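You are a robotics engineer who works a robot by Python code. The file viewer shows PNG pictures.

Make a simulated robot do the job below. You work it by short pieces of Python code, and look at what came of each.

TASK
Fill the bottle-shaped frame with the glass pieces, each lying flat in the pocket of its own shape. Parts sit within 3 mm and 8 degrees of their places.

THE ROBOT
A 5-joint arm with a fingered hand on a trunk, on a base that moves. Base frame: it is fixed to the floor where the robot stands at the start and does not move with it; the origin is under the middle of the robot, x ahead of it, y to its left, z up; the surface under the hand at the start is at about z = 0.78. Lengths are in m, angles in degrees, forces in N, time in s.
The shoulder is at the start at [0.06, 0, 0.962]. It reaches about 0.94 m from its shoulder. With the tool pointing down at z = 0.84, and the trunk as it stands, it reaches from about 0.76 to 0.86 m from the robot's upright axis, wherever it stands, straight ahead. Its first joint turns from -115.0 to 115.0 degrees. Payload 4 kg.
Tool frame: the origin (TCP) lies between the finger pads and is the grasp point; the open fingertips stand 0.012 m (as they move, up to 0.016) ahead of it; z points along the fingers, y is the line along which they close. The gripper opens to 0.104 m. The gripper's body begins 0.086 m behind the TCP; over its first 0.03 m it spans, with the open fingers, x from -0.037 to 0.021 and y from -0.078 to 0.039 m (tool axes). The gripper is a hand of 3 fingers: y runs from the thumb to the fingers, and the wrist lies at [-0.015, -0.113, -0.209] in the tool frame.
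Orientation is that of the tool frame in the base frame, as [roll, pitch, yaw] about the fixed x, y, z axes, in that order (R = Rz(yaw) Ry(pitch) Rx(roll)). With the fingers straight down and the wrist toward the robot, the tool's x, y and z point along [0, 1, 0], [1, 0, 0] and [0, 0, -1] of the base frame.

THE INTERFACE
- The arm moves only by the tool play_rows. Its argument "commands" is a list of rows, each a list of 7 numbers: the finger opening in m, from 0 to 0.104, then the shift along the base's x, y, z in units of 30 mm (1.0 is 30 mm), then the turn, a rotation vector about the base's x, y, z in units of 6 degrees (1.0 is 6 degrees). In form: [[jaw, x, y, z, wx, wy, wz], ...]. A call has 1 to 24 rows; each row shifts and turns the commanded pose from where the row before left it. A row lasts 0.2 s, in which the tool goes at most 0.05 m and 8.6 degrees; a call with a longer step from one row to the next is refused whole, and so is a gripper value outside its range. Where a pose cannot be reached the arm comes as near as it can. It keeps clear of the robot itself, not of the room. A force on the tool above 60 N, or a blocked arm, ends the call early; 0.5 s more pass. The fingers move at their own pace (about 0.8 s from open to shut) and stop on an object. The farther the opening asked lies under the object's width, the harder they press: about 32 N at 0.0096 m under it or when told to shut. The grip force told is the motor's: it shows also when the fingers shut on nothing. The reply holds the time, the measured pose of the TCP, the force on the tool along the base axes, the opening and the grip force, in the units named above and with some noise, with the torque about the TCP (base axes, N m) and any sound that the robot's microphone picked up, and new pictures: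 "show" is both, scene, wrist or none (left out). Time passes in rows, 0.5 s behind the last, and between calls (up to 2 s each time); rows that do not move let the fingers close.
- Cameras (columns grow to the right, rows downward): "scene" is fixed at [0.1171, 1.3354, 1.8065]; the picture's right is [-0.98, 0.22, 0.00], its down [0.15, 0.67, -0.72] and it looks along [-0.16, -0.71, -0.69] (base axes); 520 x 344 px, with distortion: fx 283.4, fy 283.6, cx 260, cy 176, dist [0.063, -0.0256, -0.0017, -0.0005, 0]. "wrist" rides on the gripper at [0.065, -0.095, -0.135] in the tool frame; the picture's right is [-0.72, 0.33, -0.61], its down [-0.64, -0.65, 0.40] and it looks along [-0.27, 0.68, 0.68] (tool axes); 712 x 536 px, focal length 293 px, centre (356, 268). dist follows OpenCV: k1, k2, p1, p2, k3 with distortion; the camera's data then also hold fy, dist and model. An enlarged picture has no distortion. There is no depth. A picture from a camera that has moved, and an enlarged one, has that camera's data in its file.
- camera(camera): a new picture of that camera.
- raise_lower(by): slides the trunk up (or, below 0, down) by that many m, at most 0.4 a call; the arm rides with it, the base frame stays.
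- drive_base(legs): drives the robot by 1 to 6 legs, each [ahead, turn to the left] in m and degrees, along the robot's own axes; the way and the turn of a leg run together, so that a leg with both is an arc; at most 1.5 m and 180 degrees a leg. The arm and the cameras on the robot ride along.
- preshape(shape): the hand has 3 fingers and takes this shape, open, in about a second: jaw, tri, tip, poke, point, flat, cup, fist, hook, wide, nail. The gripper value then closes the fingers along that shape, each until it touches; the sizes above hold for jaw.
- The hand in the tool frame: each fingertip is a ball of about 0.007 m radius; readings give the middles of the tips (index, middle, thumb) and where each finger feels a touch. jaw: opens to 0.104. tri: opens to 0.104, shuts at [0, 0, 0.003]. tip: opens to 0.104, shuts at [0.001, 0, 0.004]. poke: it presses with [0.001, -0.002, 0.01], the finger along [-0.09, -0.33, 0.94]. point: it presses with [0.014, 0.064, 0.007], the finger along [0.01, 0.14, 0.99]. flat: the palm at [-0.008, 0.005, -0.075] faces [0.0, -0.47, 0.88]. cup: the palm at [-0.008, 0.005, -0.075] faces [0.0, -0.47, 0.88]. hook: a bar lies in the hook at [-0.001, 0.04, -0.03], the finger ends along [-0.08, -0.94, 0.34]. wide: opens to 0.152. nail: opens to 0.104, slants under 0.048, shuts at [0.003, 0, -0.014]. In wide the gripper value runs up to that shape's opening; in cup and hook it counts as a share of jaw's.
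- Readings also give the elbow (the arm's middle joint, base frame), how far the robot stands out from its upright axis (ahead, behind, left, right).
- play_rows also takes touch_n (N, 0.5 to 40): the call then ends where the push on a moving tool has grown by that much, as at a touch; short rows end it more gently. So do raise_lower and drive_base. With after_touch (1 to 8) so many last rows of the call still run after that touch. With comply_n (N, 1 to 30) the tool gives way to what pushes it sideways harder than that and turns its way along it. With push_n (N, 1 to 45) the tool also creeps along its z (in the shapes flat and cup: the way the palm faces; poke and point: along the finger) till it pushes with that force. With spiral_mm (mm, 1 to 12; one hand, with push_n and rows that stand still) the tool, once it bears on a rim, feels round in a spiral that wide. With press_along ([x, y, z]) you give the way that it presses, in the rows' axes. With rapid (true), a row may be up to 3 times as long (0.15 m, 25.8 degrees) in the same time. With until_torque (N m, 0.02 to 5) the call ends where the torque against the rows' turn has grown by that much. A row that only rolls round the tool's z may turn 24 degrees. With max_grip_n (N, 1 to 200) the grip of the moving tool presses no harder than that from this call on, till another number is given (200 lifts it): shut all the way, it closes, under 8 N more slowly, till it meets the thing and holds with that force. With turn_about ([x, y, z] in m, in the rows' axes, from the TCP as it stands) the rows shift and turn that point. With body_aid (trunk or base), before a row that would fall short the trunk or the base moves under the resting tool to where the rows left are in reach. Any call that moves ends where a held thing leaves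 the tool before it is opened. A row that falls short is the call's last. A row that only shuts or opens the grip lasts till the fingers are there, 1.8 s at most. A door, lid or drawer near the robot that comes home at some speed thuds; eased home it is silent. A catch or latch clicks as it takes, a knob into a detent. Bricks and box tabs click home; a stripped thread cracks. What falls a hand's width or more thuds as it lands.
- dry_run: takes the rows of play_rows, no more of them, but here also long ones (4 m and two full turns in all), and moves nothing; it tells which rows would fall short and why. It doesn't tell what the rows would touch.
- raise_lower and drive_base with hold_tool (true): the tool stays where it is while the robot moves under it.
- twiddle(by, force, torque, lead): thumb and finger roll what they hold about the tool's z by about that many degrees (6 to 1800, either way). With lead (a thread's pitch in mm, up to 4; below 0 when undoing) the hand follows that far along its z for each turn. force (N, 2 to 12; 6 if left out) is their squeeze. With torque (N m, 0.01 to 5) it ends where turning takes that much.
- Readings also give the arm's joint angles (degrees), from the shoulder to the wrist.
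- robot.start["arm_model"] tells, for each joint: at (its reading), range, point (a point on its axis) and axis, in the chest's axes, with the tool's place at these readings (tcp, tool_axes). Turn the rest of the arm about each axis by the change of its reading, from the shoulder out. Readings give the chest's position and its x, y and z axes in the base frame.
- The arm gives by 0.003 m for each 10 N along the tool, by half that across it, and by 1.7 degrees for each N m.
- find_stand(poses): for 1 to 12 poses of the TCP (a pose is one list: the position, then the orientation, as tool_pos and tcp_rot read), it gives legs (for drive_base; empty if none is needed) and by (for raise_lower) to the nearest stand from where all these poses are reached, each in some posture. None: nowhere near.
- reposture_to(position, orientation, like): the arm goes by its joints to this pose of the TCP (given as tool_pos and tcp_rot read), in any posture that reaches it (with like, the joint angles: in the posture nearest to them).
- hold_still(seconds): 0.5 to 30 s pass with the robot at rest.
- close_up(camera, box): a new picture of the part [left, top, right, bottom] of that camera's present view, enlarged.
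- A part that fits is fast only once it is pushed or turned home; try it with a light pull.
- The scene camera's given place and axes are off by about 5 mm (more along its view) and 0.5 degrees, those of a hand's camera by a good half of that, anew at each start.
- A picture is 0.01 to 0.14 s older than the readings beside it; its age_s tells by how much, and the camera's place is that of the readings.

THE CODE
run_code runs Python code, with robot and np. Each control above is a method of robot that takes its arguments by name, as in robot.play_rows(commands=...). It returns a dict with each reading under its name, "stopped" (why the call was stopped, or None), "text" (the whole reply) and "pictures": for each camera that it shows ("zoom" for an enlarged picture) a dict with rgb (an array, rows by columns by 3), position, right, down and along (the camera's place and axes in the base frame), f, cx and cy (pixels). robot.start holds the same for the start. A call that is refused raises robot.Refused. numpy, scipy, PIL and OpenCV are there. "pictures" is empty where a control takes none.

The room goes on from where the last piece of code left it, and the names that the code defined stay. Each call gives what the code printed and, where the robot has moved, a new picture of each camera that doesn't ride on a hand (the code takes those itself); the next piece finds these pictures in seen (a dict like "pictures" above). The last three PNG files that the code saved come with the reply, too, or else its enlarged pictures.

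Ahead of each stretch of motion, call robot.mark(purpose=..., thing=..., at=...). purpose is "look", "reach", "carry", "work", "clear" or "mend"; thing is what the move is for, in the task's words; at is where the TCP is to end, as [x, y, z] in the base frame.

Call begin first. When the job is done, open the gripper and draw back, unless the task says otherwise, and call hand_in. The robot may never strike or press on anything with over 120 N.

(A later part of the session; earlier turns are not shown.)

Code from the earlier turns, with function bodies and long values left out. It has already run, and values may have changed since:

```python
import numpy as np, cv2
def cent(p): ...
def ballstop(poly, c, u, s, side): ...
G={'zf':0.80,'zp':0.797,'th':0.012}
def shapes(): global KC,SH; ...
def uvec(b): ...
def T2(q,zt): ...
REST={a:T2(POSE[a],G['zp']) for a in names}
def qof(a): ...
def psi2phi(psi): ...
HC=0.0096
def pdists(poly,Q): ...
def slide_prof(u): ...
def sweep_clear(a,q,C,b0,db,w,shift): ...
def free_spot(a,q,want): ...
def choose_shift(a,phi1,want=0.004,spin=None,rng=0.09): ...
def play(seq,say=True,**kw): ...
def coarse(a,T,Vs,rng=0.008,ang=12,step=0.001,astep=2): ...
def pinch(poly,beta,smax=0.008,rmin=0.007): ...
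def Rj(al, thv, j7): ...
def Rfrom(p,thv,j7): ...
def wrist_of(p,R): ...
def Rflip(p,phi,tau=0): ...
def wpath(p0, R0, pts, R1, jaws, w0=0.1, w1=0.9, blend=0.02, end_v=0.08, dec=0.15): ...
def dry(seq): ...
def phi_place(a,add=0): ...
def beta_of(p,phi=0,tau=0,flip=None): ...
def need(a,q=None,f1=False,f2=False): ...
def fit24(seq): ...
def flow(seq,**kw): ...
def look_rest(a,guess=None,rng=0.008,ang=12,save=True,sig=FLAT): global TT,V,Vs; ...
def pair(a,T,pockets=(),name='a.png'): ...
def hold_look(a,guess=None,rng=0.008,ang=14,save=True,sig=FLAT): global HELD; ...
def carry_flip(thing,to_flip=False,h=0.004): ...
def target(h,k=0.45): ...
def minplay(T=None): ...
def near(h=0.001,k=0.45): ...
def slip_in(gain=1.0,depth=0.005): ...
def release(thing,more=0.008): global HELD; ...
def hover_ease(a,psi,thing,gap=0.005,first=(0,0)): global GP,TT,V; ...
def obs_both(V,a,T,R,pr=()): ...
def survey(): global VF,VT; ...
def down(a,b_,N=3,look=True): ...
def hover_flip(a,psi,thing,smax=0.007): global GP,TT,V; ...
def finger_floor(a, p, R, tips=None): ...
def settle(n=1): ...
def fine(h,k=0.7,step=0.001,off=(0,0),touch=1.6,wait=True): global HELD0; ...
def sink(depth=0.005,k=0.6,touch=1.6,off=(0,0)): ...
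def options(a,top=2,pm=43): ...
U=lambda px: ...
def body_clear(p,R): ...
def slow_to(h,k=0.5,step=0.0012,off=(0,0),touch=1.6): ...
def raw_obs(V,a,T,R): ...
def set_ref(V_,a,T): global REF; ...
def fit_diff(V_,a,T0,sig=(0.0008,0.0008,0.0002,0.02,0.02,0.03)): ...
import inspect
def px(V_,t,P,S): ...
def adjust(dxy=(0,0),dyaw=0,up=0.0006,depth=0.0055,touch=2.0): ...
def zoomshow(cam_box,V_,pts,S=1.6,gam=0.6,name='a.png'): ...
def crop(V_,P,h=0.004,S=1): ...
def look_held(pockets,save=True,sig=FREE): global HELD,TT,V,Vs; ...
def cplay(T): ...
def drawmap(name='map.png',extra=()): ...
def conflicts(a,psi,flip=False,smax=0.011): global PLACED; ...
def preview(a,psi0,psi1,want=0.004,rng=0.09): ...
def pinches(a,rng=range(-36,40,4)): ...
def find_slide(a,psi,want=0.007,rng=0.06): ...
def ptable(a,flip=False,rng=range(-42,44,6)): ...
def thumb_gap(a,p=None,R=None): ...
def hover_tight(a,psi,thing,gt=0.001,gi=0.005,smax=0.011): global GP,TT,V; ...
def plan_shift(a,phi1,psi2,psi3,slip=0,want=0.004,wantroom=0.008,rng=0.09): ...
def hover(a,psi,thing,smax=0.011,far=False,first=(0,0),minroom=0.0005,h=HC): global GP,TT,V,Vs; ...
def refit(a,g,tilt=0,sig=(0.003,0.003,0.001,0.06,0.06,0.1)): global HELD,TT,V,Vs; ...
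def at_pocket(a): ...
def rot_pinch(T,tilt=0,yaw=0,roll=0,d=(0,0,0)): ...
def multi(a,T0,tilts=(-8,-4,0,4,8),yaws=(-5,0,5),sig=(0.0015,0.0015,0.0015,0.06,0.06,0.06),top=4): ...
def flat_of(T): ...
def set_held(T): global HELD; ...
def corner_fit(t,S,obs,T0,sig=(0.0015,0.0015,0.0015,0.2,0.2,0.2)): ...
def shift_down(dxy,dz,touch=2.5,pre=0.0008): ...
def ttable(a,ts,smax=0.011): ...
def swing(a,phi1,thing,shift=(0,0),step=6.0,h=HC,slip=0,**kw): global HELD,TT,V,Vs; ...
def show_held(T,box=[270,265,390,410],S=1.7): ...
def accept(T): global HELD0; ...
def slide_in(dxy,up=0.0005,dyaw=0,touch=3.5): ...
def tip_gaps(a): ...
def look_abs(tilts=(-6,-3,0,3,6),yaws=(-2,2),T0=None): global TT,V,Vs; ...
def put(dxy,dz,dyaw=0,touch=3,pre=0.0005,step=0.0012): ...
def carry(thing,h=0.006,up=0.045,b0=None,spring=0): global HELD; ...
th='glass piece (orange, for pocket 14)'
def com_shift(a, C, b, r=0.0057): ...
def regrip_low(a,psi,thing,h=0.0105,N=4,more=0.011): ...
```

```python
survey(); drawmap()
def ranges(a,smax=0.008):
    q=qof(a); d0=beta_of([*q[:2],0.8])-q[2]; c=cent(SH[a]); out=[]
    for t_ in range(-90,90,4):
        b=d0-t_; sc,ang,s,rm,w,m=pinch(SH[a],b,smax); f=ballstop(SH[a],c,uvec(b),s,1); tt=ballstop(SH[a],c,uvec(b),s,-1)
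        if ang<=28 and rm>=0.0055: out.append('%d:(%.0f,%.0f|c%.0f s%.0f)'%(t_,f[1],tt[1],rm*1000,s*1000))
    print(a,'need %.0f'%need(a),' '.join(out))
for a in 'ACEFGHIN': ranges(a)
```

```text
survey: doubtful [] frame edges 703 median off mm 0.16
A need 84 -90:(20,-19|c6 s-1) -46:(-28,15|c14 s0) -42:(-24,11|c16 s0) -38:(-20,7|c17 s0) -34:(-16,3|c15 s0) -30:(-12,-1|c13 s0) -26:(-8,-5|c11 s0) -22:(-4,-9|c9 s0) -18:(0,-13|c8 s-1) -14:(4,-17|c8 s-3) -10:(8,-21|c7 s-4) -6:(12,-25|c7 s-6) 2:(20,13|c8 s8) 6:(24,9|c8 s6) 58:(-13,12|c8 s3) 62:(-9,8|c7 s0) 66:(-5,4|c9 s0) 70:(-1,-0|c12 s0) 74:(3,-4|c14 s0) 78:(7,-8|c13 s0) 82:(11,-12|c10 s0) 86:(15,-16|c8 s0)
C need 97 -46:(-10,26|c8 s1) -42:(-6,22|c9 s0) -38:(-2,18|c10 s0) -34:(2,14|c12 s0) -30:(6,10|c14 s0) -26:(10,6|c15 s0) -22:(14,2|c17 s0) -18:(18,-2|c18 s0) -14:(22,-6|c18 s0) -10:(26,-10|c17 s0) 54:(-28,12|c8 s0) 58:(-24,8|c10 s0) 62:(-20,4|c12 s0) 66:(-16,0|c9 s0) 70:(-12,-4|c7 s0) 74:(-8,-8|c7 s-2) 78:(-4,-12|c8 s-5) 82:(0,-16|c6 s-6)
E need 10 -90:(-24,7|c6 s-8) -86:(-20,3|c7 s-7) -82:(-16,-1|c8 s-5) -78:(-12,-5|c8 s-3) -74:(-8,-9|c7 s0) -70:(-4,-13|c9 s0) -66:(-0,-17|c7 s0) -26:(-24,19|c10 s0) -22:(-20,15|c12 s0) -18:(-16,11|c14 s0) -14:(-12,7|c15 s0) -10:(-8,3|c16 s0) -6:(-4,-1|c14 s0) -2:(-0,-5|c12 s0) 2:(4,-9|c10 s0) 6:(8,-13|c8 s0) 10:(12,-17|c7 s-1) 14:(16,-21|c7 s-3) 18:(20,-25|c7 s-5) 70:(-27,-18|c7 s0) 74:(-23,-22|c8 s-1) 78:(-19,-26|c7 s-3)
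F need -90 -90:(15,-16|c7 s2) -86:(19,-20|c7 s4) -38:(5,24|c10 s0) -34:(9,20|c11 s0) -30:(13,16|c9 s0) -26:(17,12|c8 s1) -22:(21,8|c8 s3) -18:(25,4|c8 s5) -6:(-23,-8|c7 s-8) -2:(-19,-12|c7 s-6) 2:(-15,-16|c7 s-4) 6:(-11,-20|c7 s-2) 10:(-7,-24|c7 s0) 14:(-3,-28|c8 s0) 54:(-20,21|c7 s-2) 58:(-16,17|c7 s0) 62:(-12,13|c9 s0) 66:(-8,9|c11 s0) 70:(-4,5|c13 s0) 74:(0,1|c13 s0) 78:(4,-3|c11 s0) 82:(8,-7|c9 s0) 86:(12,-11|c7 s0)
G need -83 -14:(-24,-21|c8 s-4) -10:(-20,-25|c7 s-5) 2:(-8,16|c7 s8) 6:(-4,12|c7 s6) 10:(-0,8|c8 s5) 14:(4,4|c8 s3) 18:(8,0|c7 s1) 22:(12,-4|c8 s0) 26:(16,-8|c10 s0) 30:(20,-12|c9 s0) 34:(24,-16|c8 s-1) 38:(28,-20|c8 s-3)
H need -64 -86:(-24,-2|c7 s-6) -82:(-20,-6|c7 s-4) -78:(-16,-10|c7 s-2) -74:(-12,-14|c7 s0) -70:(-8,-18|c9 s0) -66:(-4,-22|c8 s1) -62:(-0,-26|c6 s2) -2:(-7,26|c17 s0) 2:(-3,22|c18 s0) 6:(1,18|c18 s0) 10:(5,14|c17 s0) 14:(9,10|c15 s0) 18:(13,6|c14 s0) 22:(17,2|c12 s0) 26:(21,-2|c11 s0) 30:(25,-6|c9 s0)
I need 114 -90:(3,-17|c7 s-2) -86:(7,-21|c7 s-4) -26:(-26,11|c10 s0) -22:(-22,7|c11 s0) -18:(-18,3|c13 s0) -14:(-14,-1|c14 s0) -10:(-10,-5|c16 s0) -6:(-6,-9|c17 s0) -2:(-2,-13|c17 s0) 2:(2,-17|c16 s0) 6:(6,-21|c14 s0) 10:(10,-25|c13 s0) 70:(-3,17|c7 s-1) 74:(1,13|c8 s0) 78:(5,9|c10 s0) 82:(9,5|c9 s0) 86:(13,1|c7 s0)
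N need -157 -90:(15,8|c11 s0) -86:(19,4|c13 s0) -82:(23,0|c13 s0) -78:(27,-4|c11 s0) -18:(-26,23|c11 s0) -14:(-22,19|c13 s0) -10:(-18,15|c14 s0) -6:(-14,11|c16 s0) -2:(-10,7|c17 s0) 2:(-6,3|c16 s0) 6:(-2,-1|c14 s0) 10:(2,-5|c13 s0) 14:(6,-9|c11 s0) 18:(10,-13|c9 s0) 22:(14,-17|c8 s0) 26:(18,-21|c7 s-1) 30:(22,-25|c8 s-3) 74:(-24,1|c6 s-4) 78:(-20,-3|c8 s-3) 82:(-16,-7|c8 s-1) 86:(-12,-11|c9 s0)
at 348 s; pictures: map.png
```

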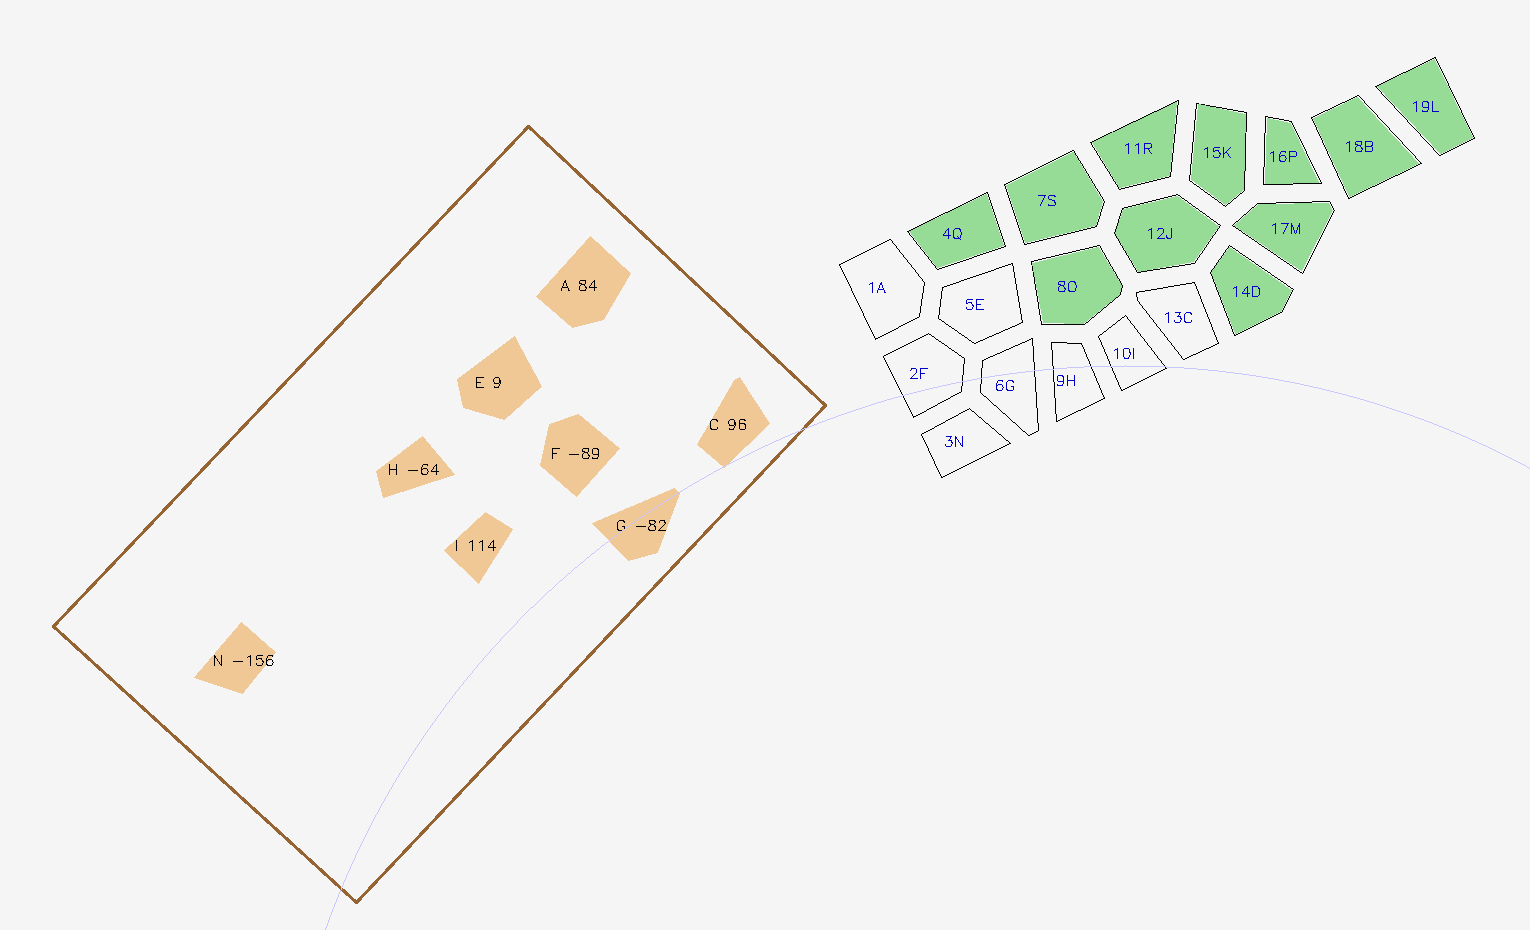

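```python
a='A'; th='glass piece (orange, for pocket 1)'
b_=hover(a,19,th,far=True,first=(-0.002,0.002)); down(a,b_,N=3); pe=psi2phi(42.5); d=plan_shift(a,pe,-40,22,slip=-3,wantroom=0.008)
```

```text
A pinch phi -15.0 w 0.0418 ang 11 s 0.000 open 0.0558 slack 0.0320 [(44.5, 'rim'), (39.0, 'rim')]
t 351.8 p [0.6792, 0.3593, 0.8154] beta 48.93 phi -15.00 tau -0.48 F [-1.1, -0.7, 0.1] w 0.0537 g 0.0 stop None
 loc n 184 in 0.86 true-read mm [0.01 0.23 1.14] deg [-0.08 -0.03  0.1 ]
 bias [-6.00e-04  7.00e-04 -4.00e-04  3.79e-02  4.41e-01]
 fit A p [0.6798 0.3601 0.7983] yaw -68.36 tilt x -0.01 y -0.01 (182, 0.95, [35, 22, 36, 39, 41])
 now ang 11 s 0.000 w 0.0418 need 84.1 moved [-0.  -0.  -0.1]
t 353.1 p [0.6789, 0.3593, 0.7997] beta 48.93 phi -15.00 tau -0.48 F [-0.1, 0.3, 0.1] w 0.0537 g 0.1 stop None
t 354.6 p [0.6789, 0.3593, 0.7995] beta 48.93 phi -15.00 tau -0.48 F [-0.2, -0.2, -0.1] w 0.0398 g 3.2 stop None
[[0.0004, 0.0265, 0.0039], [-0.0081, -0.0036, -0.0516], [-0.0006, -0.0277, 0.0034]] [[0.0002, 0.0203, 0.004], None, [0.0013, -0.022, 0.002]]
 loc n 190 in 0.76 true-read mm [-0.3   0.32 -0.56] deg [-0.03  0.06  0.04]
 fit A p [0.6784 0.3592 0.7983] yaw -69.40 tilt x -0.01 y -0.01 (160, 0.91, [35, 18, 22, 29, 42])
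  score 0.69
 in hand mm [ 0.  -0.5  0.6] tips over floor [8.9, 9.2] need 85.1 bias [-4.000e-04  1.000e-03  4.000e-04 -6.660e-02  4.251e-01]
 slide mm [0. 0.] (np.float64(0.0207), [(11.2, 'rim'), (25.5, 'E')], np.float64(0.0145), 'next ang 8', 'need then 63')
at 355 s; pictures: scene, a.png
```

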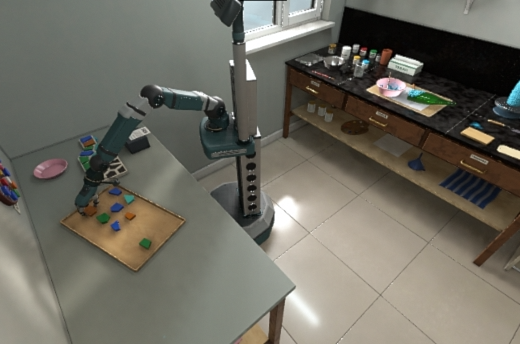

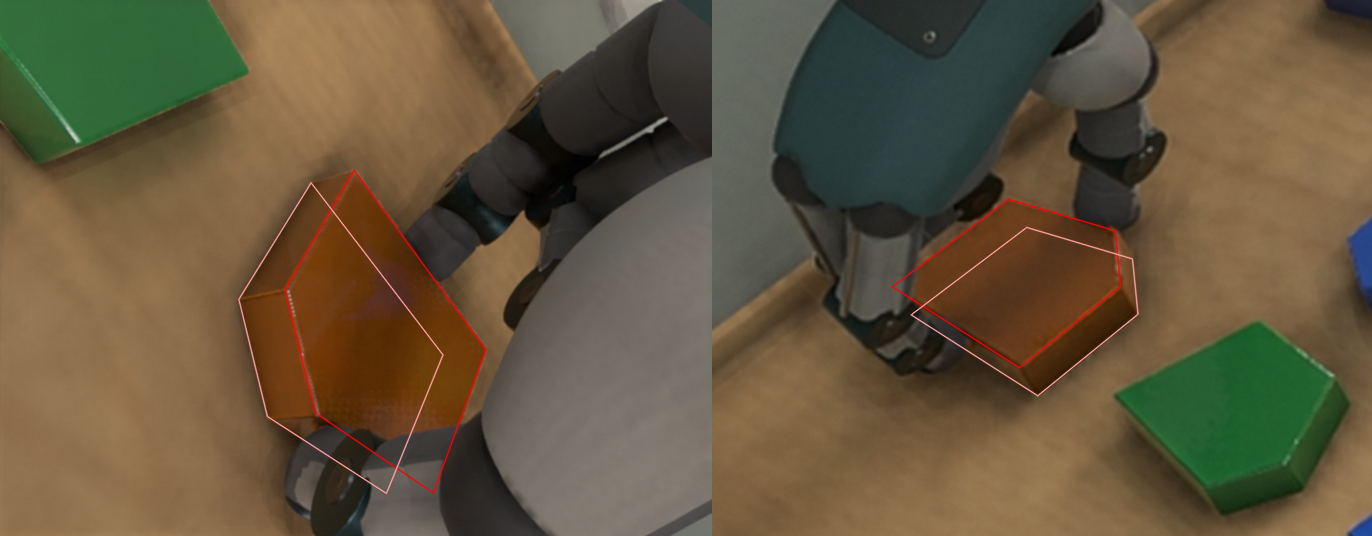

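```python
swing(a,pe,th,np.array([-0.004,0.004]),slip=-3,h=HC-0.0003); pinches('A',range(-44,-35,3))
```

```text
t 356.9 p [0.6717, 0.3642, 0.7971] beta 74.98 phi -44.00 tau -0.29 F [-0.2, 0.3, 0.0] w 0.0395 g 3.2 stop None
[[-0.0009, 0.0258, 0.0034], [-0.0098, -0.0037, -0.0534], [-0.0006, -0.0277, 0.0034]] [[-0.0002, 0.0213, 0.0037], None, [0.0002, -0.0211, 0.0017]]
 loc n 133 in 1.00 true-read mm [ 0.56 -0.07  0.24] deg [0.13 0.03 0.04]
 fit p [0.6735 0.3659 0.7978] yaw -43.87 tilt x -0.46 y -1.58 (31, 0.94, [2, 0, 1, 18, 8]) [6, 6, 28, 29] turned 25.5 of 26.0
 in hand mm [-0.9  2.1  0.2] tips over floor [9.3, 8.8] bottom [-1.3 -1.3 -0.8  0.2  0.3] need 60.3
-44 ang 1 s 0 corner 12 w 53 [(18.6, 'rim'), (16.0, 'E')] ['t:F -2.9']
-41 ang 5 s 0 corner 10 w 53 [(19.4, 'rim'), (17.2, 'E')] ['t:F -2.9']
-38 ang 8 s 0 corner 8 w 54 [(20.2, 'rim'), (18.4, 'E')] ['t:F -2.9']
at 357 s; pictures: scene, a.png
```

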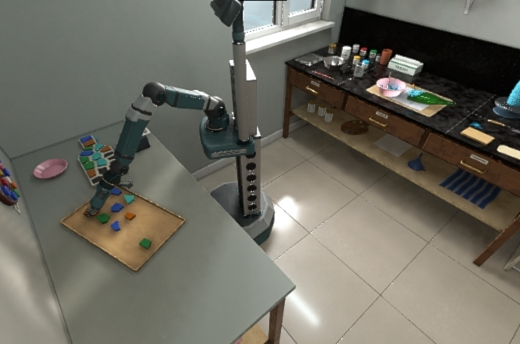

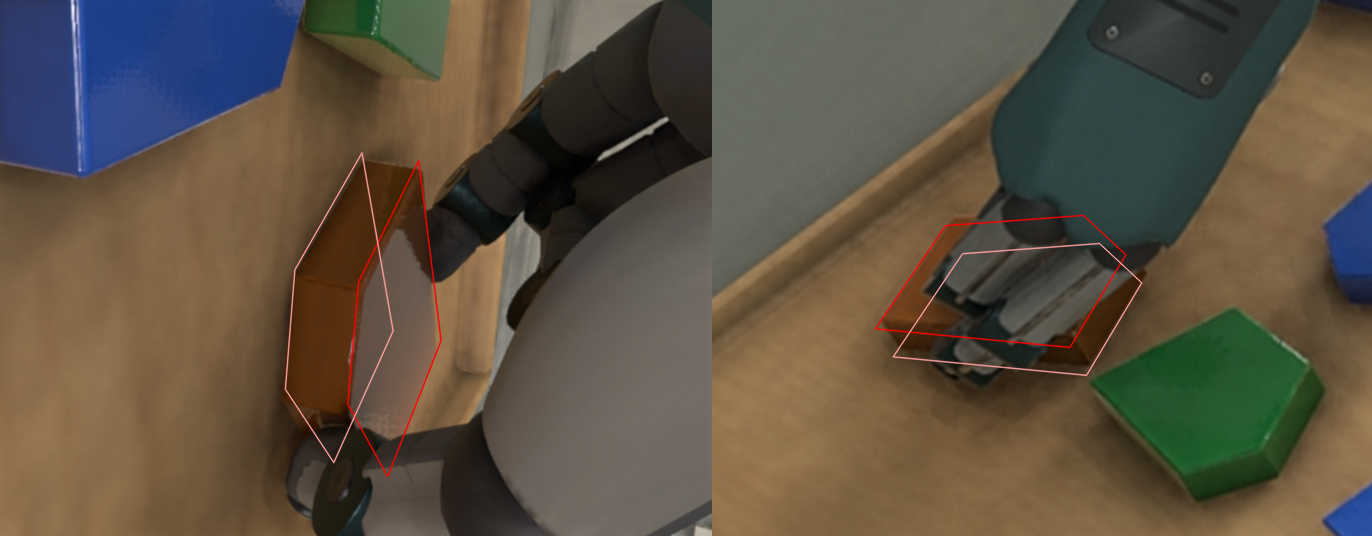

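```python
q=qof(a); q[:2]-=0.0022*uvec(75); REST[a]=T2(q,G['zp'])
b_=hover(a,-41,th,h=0.0102)
```

```text
A pinch phi 40.9 w 0.0534 ang 4 s 0.000 open 0.0674 slack 0.0113 [(18.3, 'rim'), (18.7, 'E')]
t 362.3 p [0.6733, 0.3589, 0.8154] beta -13.87 phi 40.60 tau 0.15 F [-0.6, 0.1, -0.7] w 0.0659 g 0.0 stop None
 loc n 109 in 0.72 true-read mm [ 1.22 -0.48  0.6 ] deg [ 0.07 -0.11  0.11]
 bias [-1.500e-03  2.700e-03 -1.000e-04  2.302e-01 -6.240e-02]
 fit A p [0.6726 0.364  0.7982] yaw -44.80 tilt x 0.00 y 0.01 (176, 0.95, [24, 6, 30, 42, 66])
 now ang 5 s 0.000 w 0.0534 need 61.1 moved [-0.3  0.2 -0.9]
at 362 s; pictures: scene, a.png
```

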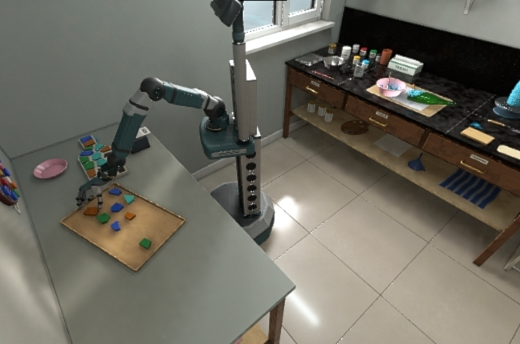

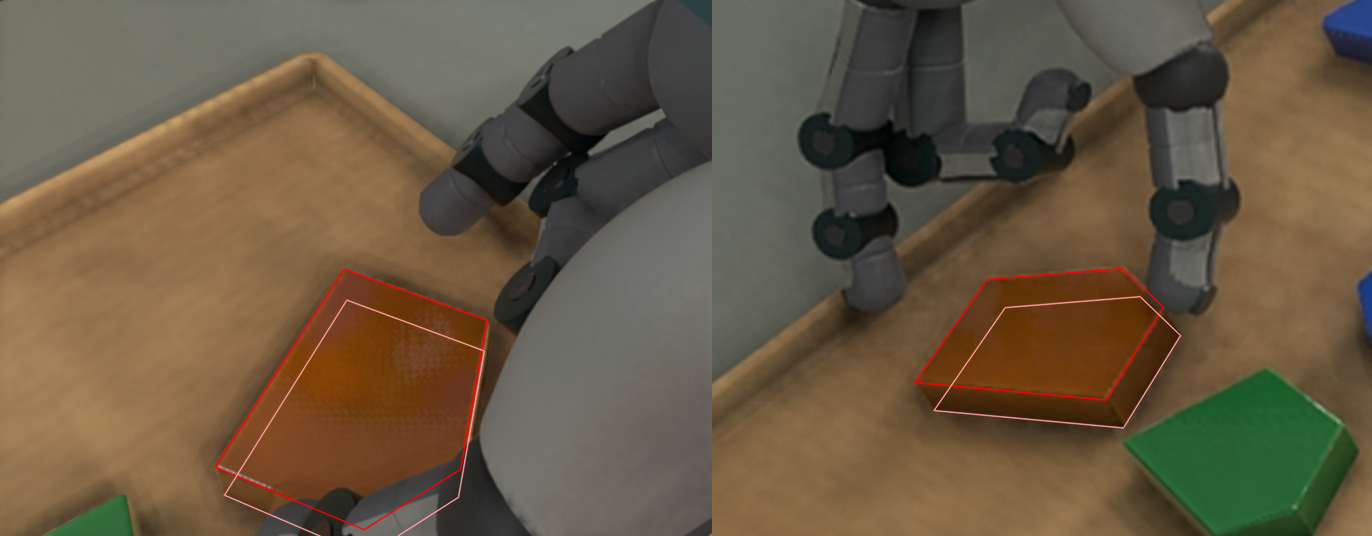

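```python
src=inspect.getsource(swing).replace("slip=0,**kw","slip=0,dz=None,**kw").replace("np.clip(G['floor']+h-Ct[2],-0.0006,0.0002)]","np.clip(G['floor']+h-Ct[2],-0.0006,0.0002) if dz is None else dz]")
exec(src)
down(a,b_,N=4); pe=phi_place(a); print(pe); d,cl=choose_shift(a,pe-8)
if cl>0.003: swing(a,pe-8,th,d,slip=-3,dz=0.0004); print(phi_place(a)); at_pocket(a)
```

```text
t 363.5 p [0.6707, 0.3613, 0.7998] beta -13.54 phi 40.70 tau 0.30 F [1.2, -0.7, 0.0] w 0.0658 g 0.1 stop None
t 365.0 p [0.6707, 0.361, 0.8001] beta -13.54 phi 40.70 tau 0.30 F [0.6, 0.0, 0.3] w 0.0498 g 4.0 stop None
[[0.0002, 0.0328, 0.004], [-0.0089, -0.0038, -0.0514], [-0.0003, -0.0331, 0.0024]] [[-0.0008, 0.0272, 0.0049], None, [-0.0005, -0.0263, 0.0026]]
 loc n 129 in 0.69 true-read mm [ 1.07 -0.45  0.05] deg [ 0.03 -0.15 -0.06]
 fit A p [0.6713 0.3647 0.7982] yaw -44.52 tilt x -0.00 y 0.01 (176, 0.88, [23, 7, 25, 34, 66])
  score 0.65
 in hand mm [ 1.7 -1.4  4.1] tips over floor [10.8, 11.9] need 60.9 bias [-0.      0.0025 -0.0008  0.1631 -0.1655]
-13.147121061871069
 slide mm [0. 0.] clear 0.0167 margin 0.0127
t 369.1 p [0.6705, 0.3658, 0.8007] beta 57.02 phi -21.40 tau -0.56 F [0.5, -1.0, 0.6] w 0.0498 g 3.4 stop None
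[[0.0002, 0.0328, 0.004], [-0.0091, -0.0027, -0.0548], [-0.0007, -0.0331, 0.0036]] [[0.0001, 0.0274, 0.0043], None, [-0.0014, -0.0266, 0.0031]]
 loc n 207 in 0.93 true-read mm [ 0.31  0.88 -1.4 ] deg [ 0.12 -0.03  0.14]
 fit p [0.6687 0.3661 0.7991] yaw 26.02 tilt x -1.66 y -0.88 (168, 0.86, [21, 8, 22, 27, 66]) [144, 143, 143, 144] turned 70.6 of 70.6
 in hand mm [ 1.4 -1.6 -0.4] tips over floor [9.5, 9.5] bottom [ 0.6  1.6  1.7  1.  -0.1] need -9.4
-13.13917062960263
at pocket [  0.6811   0.1592   0.8138 -13.5176  -1.5989] [4.9 1.4 0.  0.5 4.4] [(4.8, 'frame'), (1.2, 'frame')]
at 369 s; pictures: scene, a.png
```

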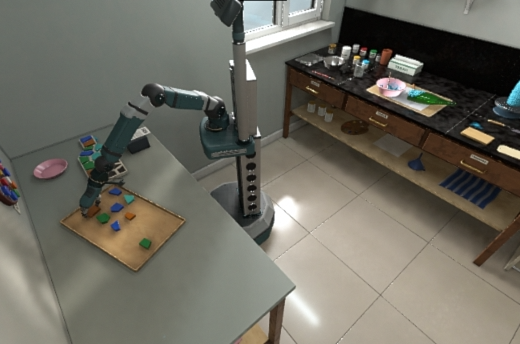

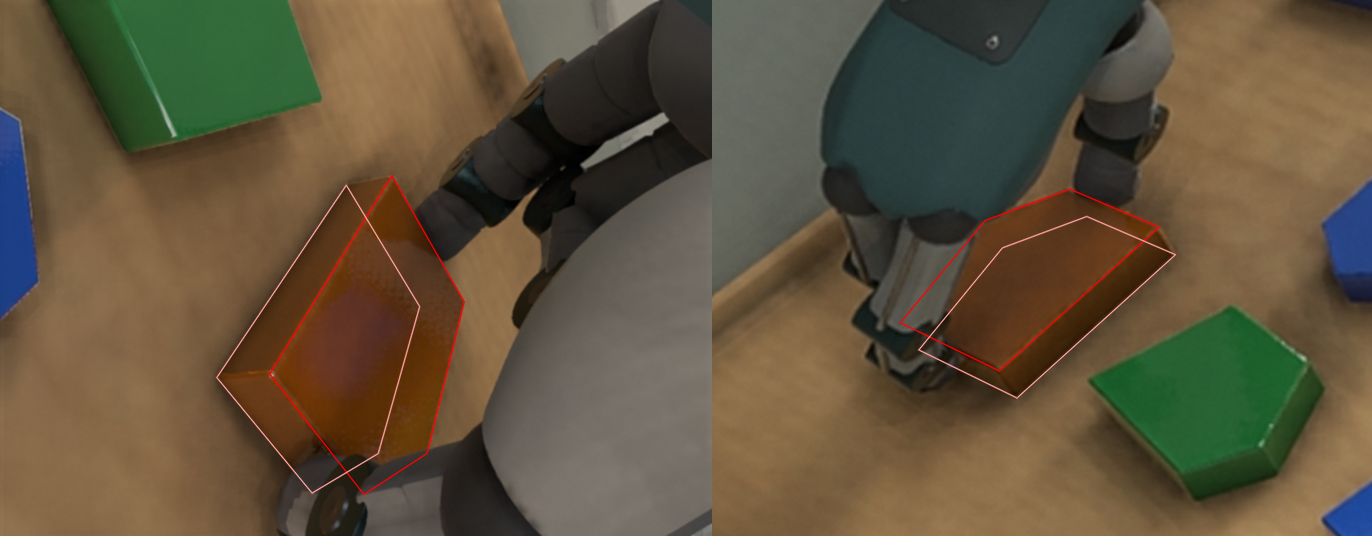

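```python
T=carry(th,h=0.006,spring=-6,b0=[-0.0007,0.0014,0.0008,0.1,0.5])
```

```text
at pocket phi -13.6 tau -1.6 tilt 0.1 {'box': 0.168, 'wall': 0.423, 'floor': 0.023} [(2.6, 'frame'), (-0.9, 'frame')]
t 371.8 p [0.6799, 0.1601, 0.8179] beta 31.28 phi -13.61 tau -1.56 F [0.0, 0.1, -0.5] w 0.0498 g 4.2 stop None
 settled by [0.1 0.  0.3] [[0.0002, 0.0328, 0.004], [-0.0091, -0.0027, -0.0548], [0.0005, -0.0332, 0.0029]] [[0.0002, 0.0277, 0.0046], None, [0.0, -0.0265, 0.0028]]
 loc n 247 in 0.94 true-read mm [ 0.98 -0.67 -0.93] deg [-0.14 -0.04  0.04]
185 0 2 (231, 0.8, [18, 6, 21, 39, 100])
 err mm [ 1.26 -0.71] yaw 0.11 play [ 1.8  0.2 -0.5  0.1  2.5] bottom over rim [1.1 4.4 5.9 5.7 2.1]
171 -6 2 (214, 0.8, [19, 6, 20, 23, 103])
 err mm [ 1.26 -0.72] yaw 0.10 play [ 1.8  0.2 -0.6  0.1  2.5] bottom over rim [1.1 4.4 5.9 5.8 2.1]
170 -3 2 (218, 0.78, [19, 6, 21, 22, 103])
 err mm [ 1.25 -0.71] yaw 0.10 play [ 1.8  0.2 -0.5  0.1  2.5] bottom over rim [1.1 4.4 5.9 5.8 2.1]
 moved in hand mm [ 0.5  0.3 -2.1] deg [-0.6 -5.8  0.1]
 flat: err mm [ 1.52 -1.05] yaw 0.11 play [ 1.8  0.1 -0.8  0.1  2.6] bottom over rim [1.1 1.1 1.1 1.1 1.1]
 corners (play to its two walls, height): [([1.8, 2.7], 1.1), ([0.2, 1.9], 4.4), ([-0.5, 0.3], 5.9), ([-0.5, 0.1], 5.7), ([0.1, 2.5], 2.1)]
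 ref [(4, np.float64(-0.0), 45), (0, np.float64(-0.0), 21), (2, np.float64(0.0), 34), (3, np.float64(0.0), 34), (4, np.float64(-0.01195472007580531), 50), (0, np.float64(-0.01195472007580531), 23)]
 bias [-0.0009  0.0017  0.0012  0.2312  0.4254] fingers may sink [(8.2, 'frame'), (5.2, 'frame')]
at 372 s; pictures: scene, b.png, a.png
```

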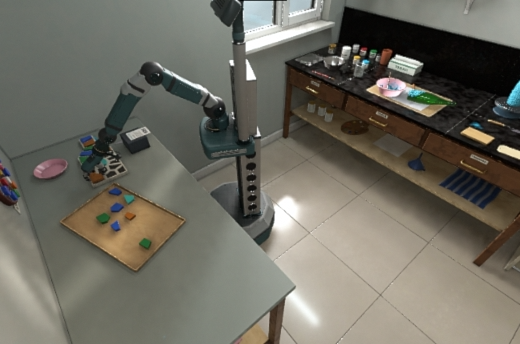

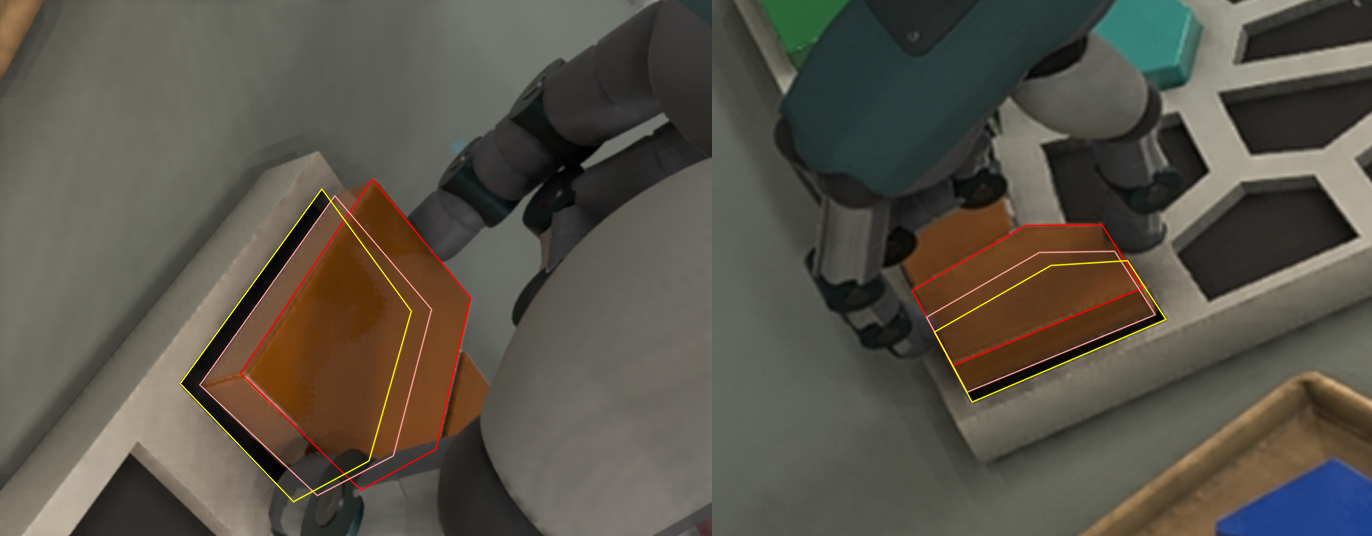

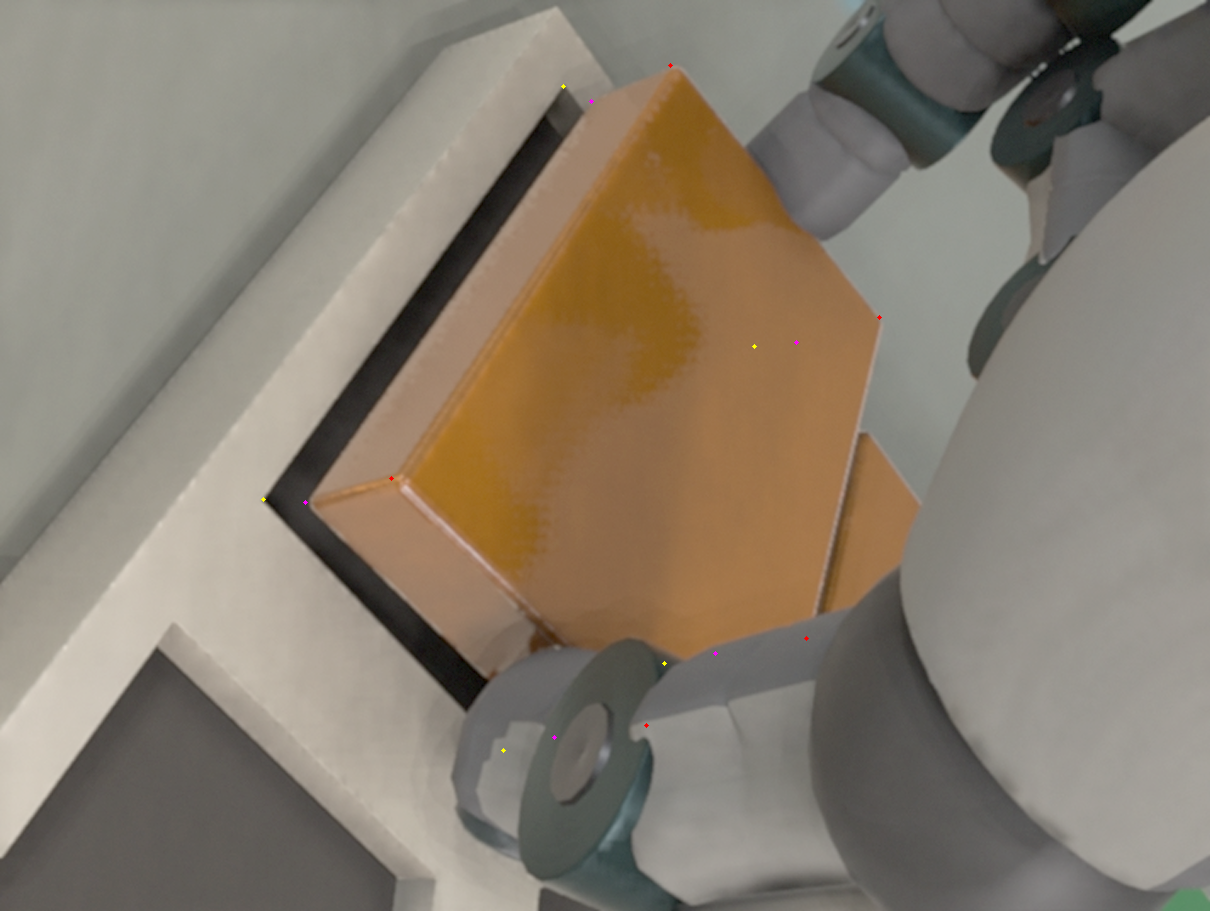

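```python
T=put([-0.0014,0.0005],0.0055,0.0,touch=2.5,step=0.001,pre=0.0)
```

```text
t 374.3 p [0.678, 0.1601, 0.8128] beta 31.28 phi -13.61 tau -1.56 F [1.1, 1.3, 1.2] w 0.0493 g 3.6 stop None
[[-0.0003, 0.0275, 0.0036], None, [0.0001, -0.0269, 0.0035]]
 settled by [-0.1 -0.1 -0.1] [[0.0002, 0.0328, 0.004], [-0.0091, -0.0027, -0.0548], [0.0005, -0.0332, 0.0029]] [[0.0004, 0.0271, 0.0039], None, [-0.0011, -0.027, 0.0025]]
 loc n 210 in 0.92 true-read mm [ 0.42 -0.22 -0.64] deg [ 0.08 -0.1   0.03]
 edges (no., z, n, mm since pick): [(4, np.float64(-0.0), 18, -0.94), (0, np.float64(-0.0), 6, -0.77), (2, np.float64(0.0), 21, -0.62), (3, np.float64(0.0), 11, -0.09)] in 0.91
 since pick: mm [-0.21  0.24 -0.23] deg [ 0.4  3.1 -0.3]
 err mm [-1.46  0.02] yaw 0.44 play [-0.4  0.6  1.7  2.2  0.3] bottom over rim [-2.4 -0.9 -0.3 -0.5 -2.2]
 flat: err mm [-1.38 -0.12] yaw 0.44 play [-0.4  0.6  1.7  2.2  0.3] bottom over rim [-2.4 -2.4 -2.4 -2.4 -2.4]
 corners (play to its two walls, height): [([-0.4, 0.7], -2.4), ([-0.2, 0.6], -0.9), ([0.8, 1.7], -0.3), ([2.0, 2.2], -0.5), ([0.3, 2.4], -2.2)]
 bias [0.0004 0.0018 0.0009 0.234  0.2958] fingers may sink [(2.9, 'frame'), (0.1, 'frame')] [0.98, 0.17, 1.56]
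at 375 s; pictures: scene, a.png
```

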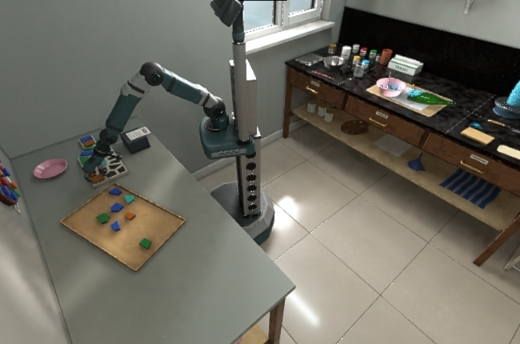

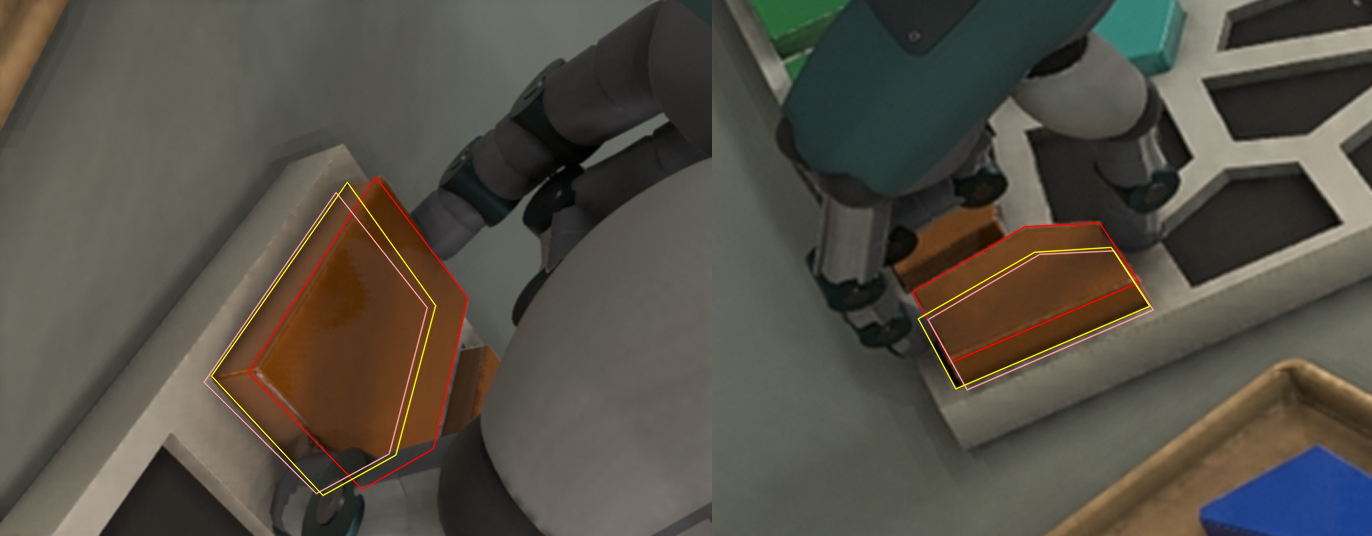

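```python
T=slide_in([0.0010,0.0002],up=0.0)
```

```text
t 375.7 p [0.6779, 0.16, 0.8128] beta 31.31 phi -13.70 tau -1.26 F [1.2, -0.4, 1.2] w 0.0497 g 3.7 stop None
[[0.0001, 0.0275, 0.0043], None, [-0.0007, -0.0267, 0.0033]]
 settled by [0. 0. 0.] [[0.0002, 0.0328, 0.004], [-0.0091, -0.0027, -0.0548], [0.0005, -0.0332, 0.0029]] [[0.0004, 0.0269, 0.0043], None, [-0.0001, -0.0265, 0.0035]]
 loc n 209 in 0.94 true-read mm [ 0.47 -0.26 -0.68] deg [ 0.07 -0.08  0.03]
 edges (no., z, n, mm since pick): [(4, np.float64(-0.0), 19, -0.85), (0, np.float64(-0.0), 6, -0.67), (2, np.float64(0.0), 21, -0.71), (3, np.float64(0.0), 11, -0.16)] in 0.95
 since pick: mm [-0.17  0.22 -0.19] deg [ 0.4  3.1 -0.3]
 err mm [-1.44  0.  ] yaw 0.39 play [-0.4  0.6  1.7  2.2  0.4] bottom over rim [-2.4 -0.9 -0.3 -0.5 -2.2]
 flat: err mm [-1.36 -0.14] yaw 0.39 play [-0.4  0.6  1.6  2.2  0.4] bottom over rim [-2.4 -2.4 -2.4 -2.4 -2.4]
 corners (play to its two walls, height): [([-0.4, 0.7], -2.4), ([-0.2, 0.6], -0.9), ([0.8, 1.7], -0.3), ([1.9, 2.2], -0.5), ([0.4, 2.4], -2.2)]
 bias [0.0013 0.002  0.0008 0.2299 0.279 ] fingers may sink [(3.0, 'frame'), (0.1, 'frame')] [0.5, 0.27, 1.23]
at 376 s; pictures: scene, a.png
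```

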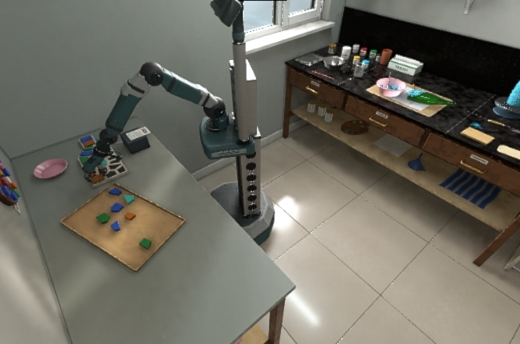

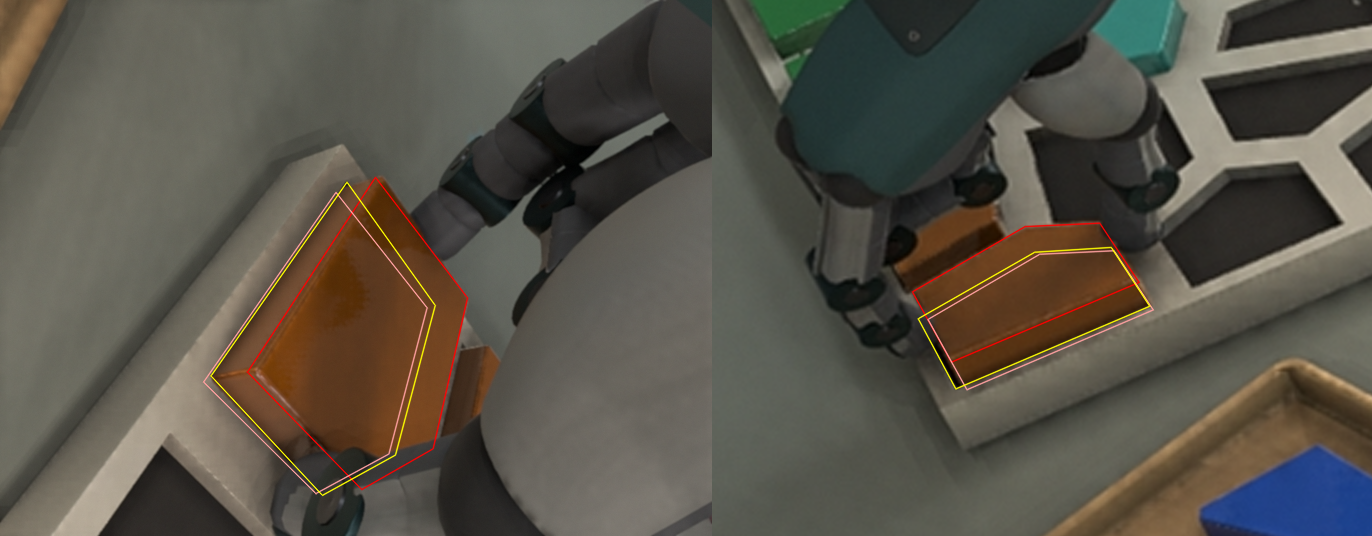

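```python
T=slide_in([0.0007,0.0003],up=0.0003)
```

```text
t 377.1 p [0.6786, 0.1602, 0.8129] beta 31.31 phi -13.70 tau -1.26 F [0.0, 0.4, -1.1] w 0.0496 g 4.1 stop None
[[0.0004, 0.027, 0.0039], None, [-0.0001, -0.0269, 0.0037]]
 settled by [0.1 0.  0.2] [[0.0002, 0.0328, 0.004], [-0.0091, -0.0027, -0.0548], [0.0005, -0.0332, 0.0029]] [[0.0002, 0.0266, 0.004], None, [-0.0005, -0.0264, 0.0028]]
 loc n 230 in 0.94 true-read mm [ 0.93 -0.8  -1.06] deg [-0.08  0.   -0.04]
 edges (no., z, n, mm since pick): [(4, np.float64(-0.0), 28, -0.14), (0, np.float64(-0.0), 13, -0.45), (2, np.float64(0.0), 20, -0.19), (3, np.float64(0.0), 21, 0.17)] in 0.93
 since pick: mm [ 0.01  0.2  -0.11] deg [0.1 0.9 0.2]
 err mm [-0.04 -0.5 ] yaw -0.05 play [0.8 0.3 0.4 1.2 1.8] bottom over rim [-3.6 -0.8  0.4  0.2 -2.8]
 flat: err mm [ 0.16 -0.79] yaw -0.05 play [0.8 0.2 0.3 1.2 1.8] bottom over rim [-3.6 -3.6 -3.6 -3.6 -3.6]
 corners (play to its two walls, height): [([0.8, 1.8], -3.6), ([0.3, 0.8], -0.8), ([0.4, 0.5], 0.4), ([0.4, 1.2], 0.2), ([1.2, 1.8], -2.8)]
 bias [0.0008 0.0027 0.0012 0.3265 0.3224] fingers may sink [(2.9, 'frame'), (0.0, 'frame')] [0.15, -0.04, -0.9]
at 378 s; pictures: scene, a.png
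```

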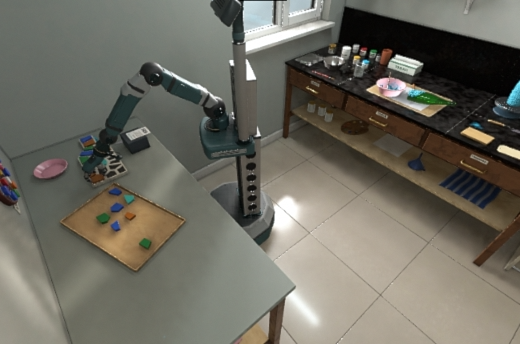

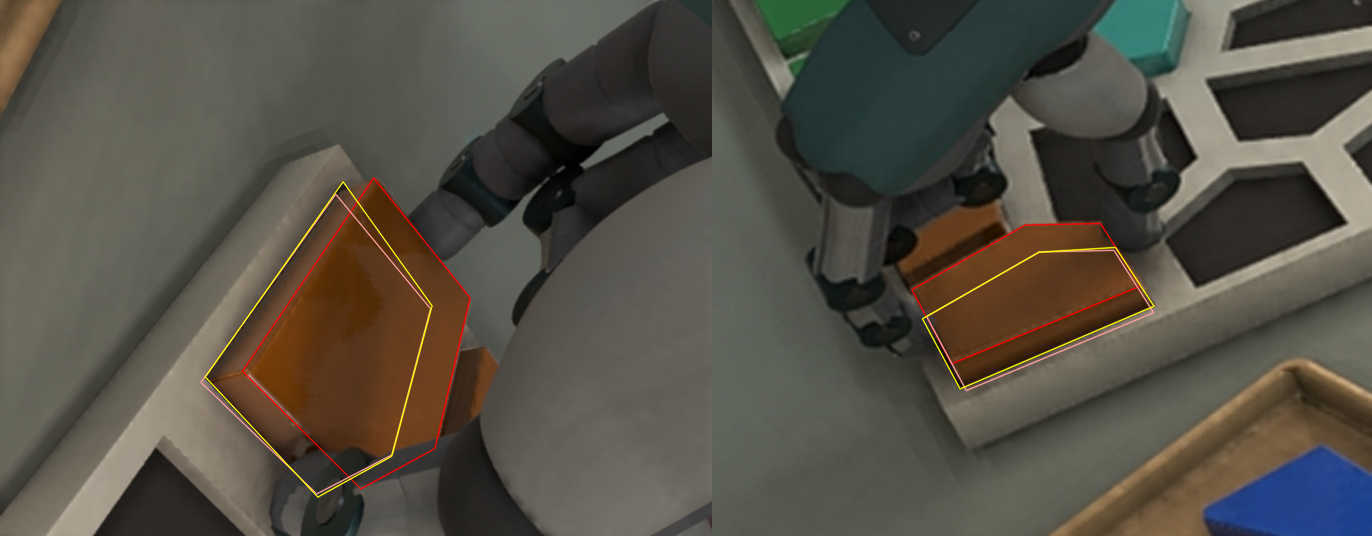

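```python
T=slide_in([-0.0001,0.0007],up=-0.0004)
```

```text
t 378.5 p [0.6795, 0.1616, 0.8124] beta 31.35 phi -13.60 tau -1.46 F [1.0, -1.2, -0.3] w 0.0496 g 4.4 stop None
[[0.0001, 0.0271, 0.0042], None, [0.0002, -0.0281, 0.0036]]
 settled by [0. 0. 0.] [[0.0002, 0.0328, 0.004], [-0.0091, -0.0027, -0.0548], [0.0005, -0.0332, 0.0029]] [[0.0001, 0.0267, 0.0036], None, [-0.0001, -0.0275, 0.0036]]
 loc n 217 in 0.95 true-read mm [ 0.41 -1.13 -0.54] deg [-0.08 -0.1  -0.03]
 edges (no., z, n, mm since pick): [(4, np.float64(-0.0), 28, -0.11), (0, np.float64(-0.0), 13, -0.45), (2, np.float64(0.0), 21, -0.17), (3, np.float64(0.0), 21, 0.16)] in 0.94
 since pick: mm [ 0.03  0.19 -0.14] deg [0.2 0.8 0.1]
 err mm [0.24 0.58] yaw 0.04 play [1.5 1.4 1.1 0.5 0.9] bottom over rim [-3.8 -1.   0.3  0.1 -3. ]
 flat: err mm [0.44 0.29] yaw 0.04 play [1.5 1.3 0.9 0.5 0.9] bottom over rim [-3.8 -3.8 -3.8 -3.8 -3.8]
 corners (play to its two walls, height): [([0.9, 1.5], -3.8), ([1.4, 1.5], -1.0), ([1.1, 1.5], 0.3), ([0.5, 1.1], 0.1), ([0.5, 0.9], -3.0)]
 bias [4.000e-04 2.300e-03 1.000e-03 3.311e-01 4.130e-01] fingers may sink [(2.8, 'frame'), (-0.2, 'frame')] [-0.09, -0.14, -0.47]
at 379 s; pictures: scene, a.png
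```

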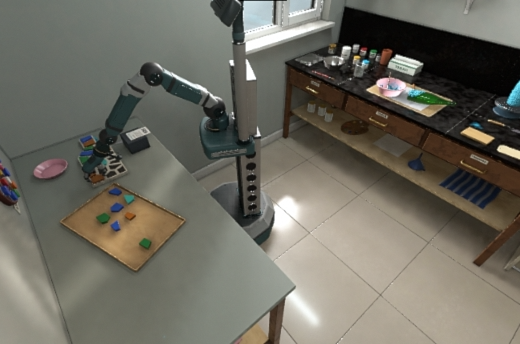

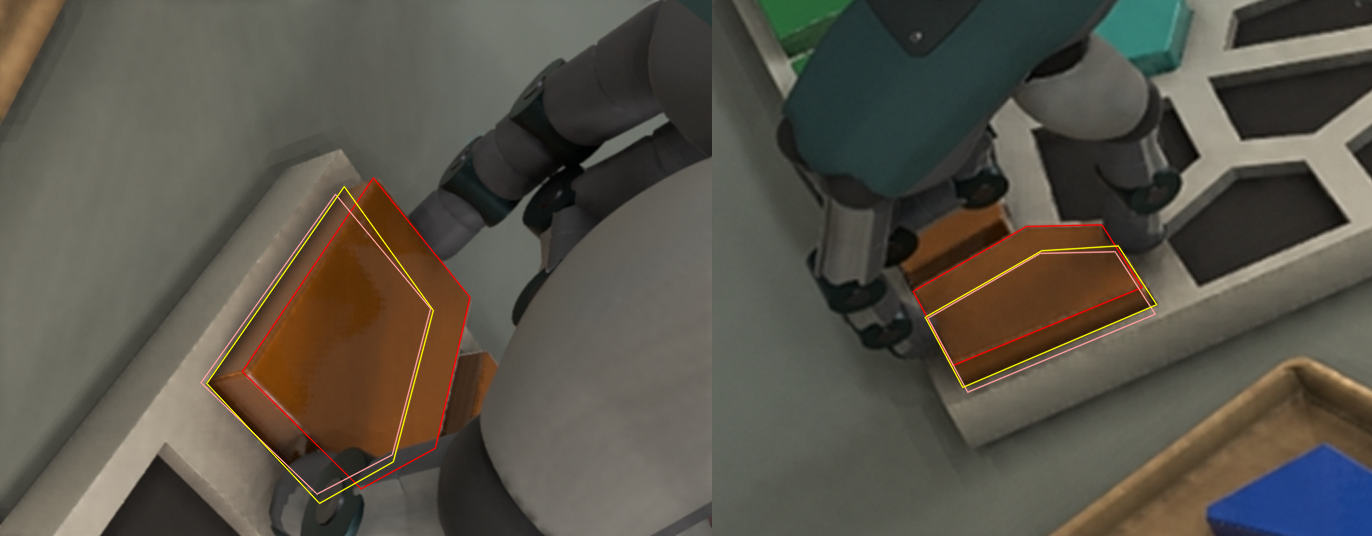

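```python
release(th,more=0.007)
```

```text
t 380.1 p [0.6796, 0.1617, 0.8124] beta 31.35 phi -13.60 tau -1.46 F [-0.3, -0.1, -0.3] w 0.0581 g 0.0 stop None
None
 loc n 220 in 0.95 true-read mm [ 0.39 -1.15 -0.54] deg [-0.08 -0.12 -0.02]
 seat A None d mm [0.1 0.5] yaw -0.7 top over rim [7.1 7.9 8.1 7.8 6.9] (169, 0.92, [15, 10, 38, 37, 56])
 seat A 180 d mm [0.3 0. ] yaw -0.6 top over rim [8.  7.8 7.7 7.5 7.7] (146, 0.87, [17, 10, 38, 38, 24])
at 380 s; pictures: scene, a.png
```

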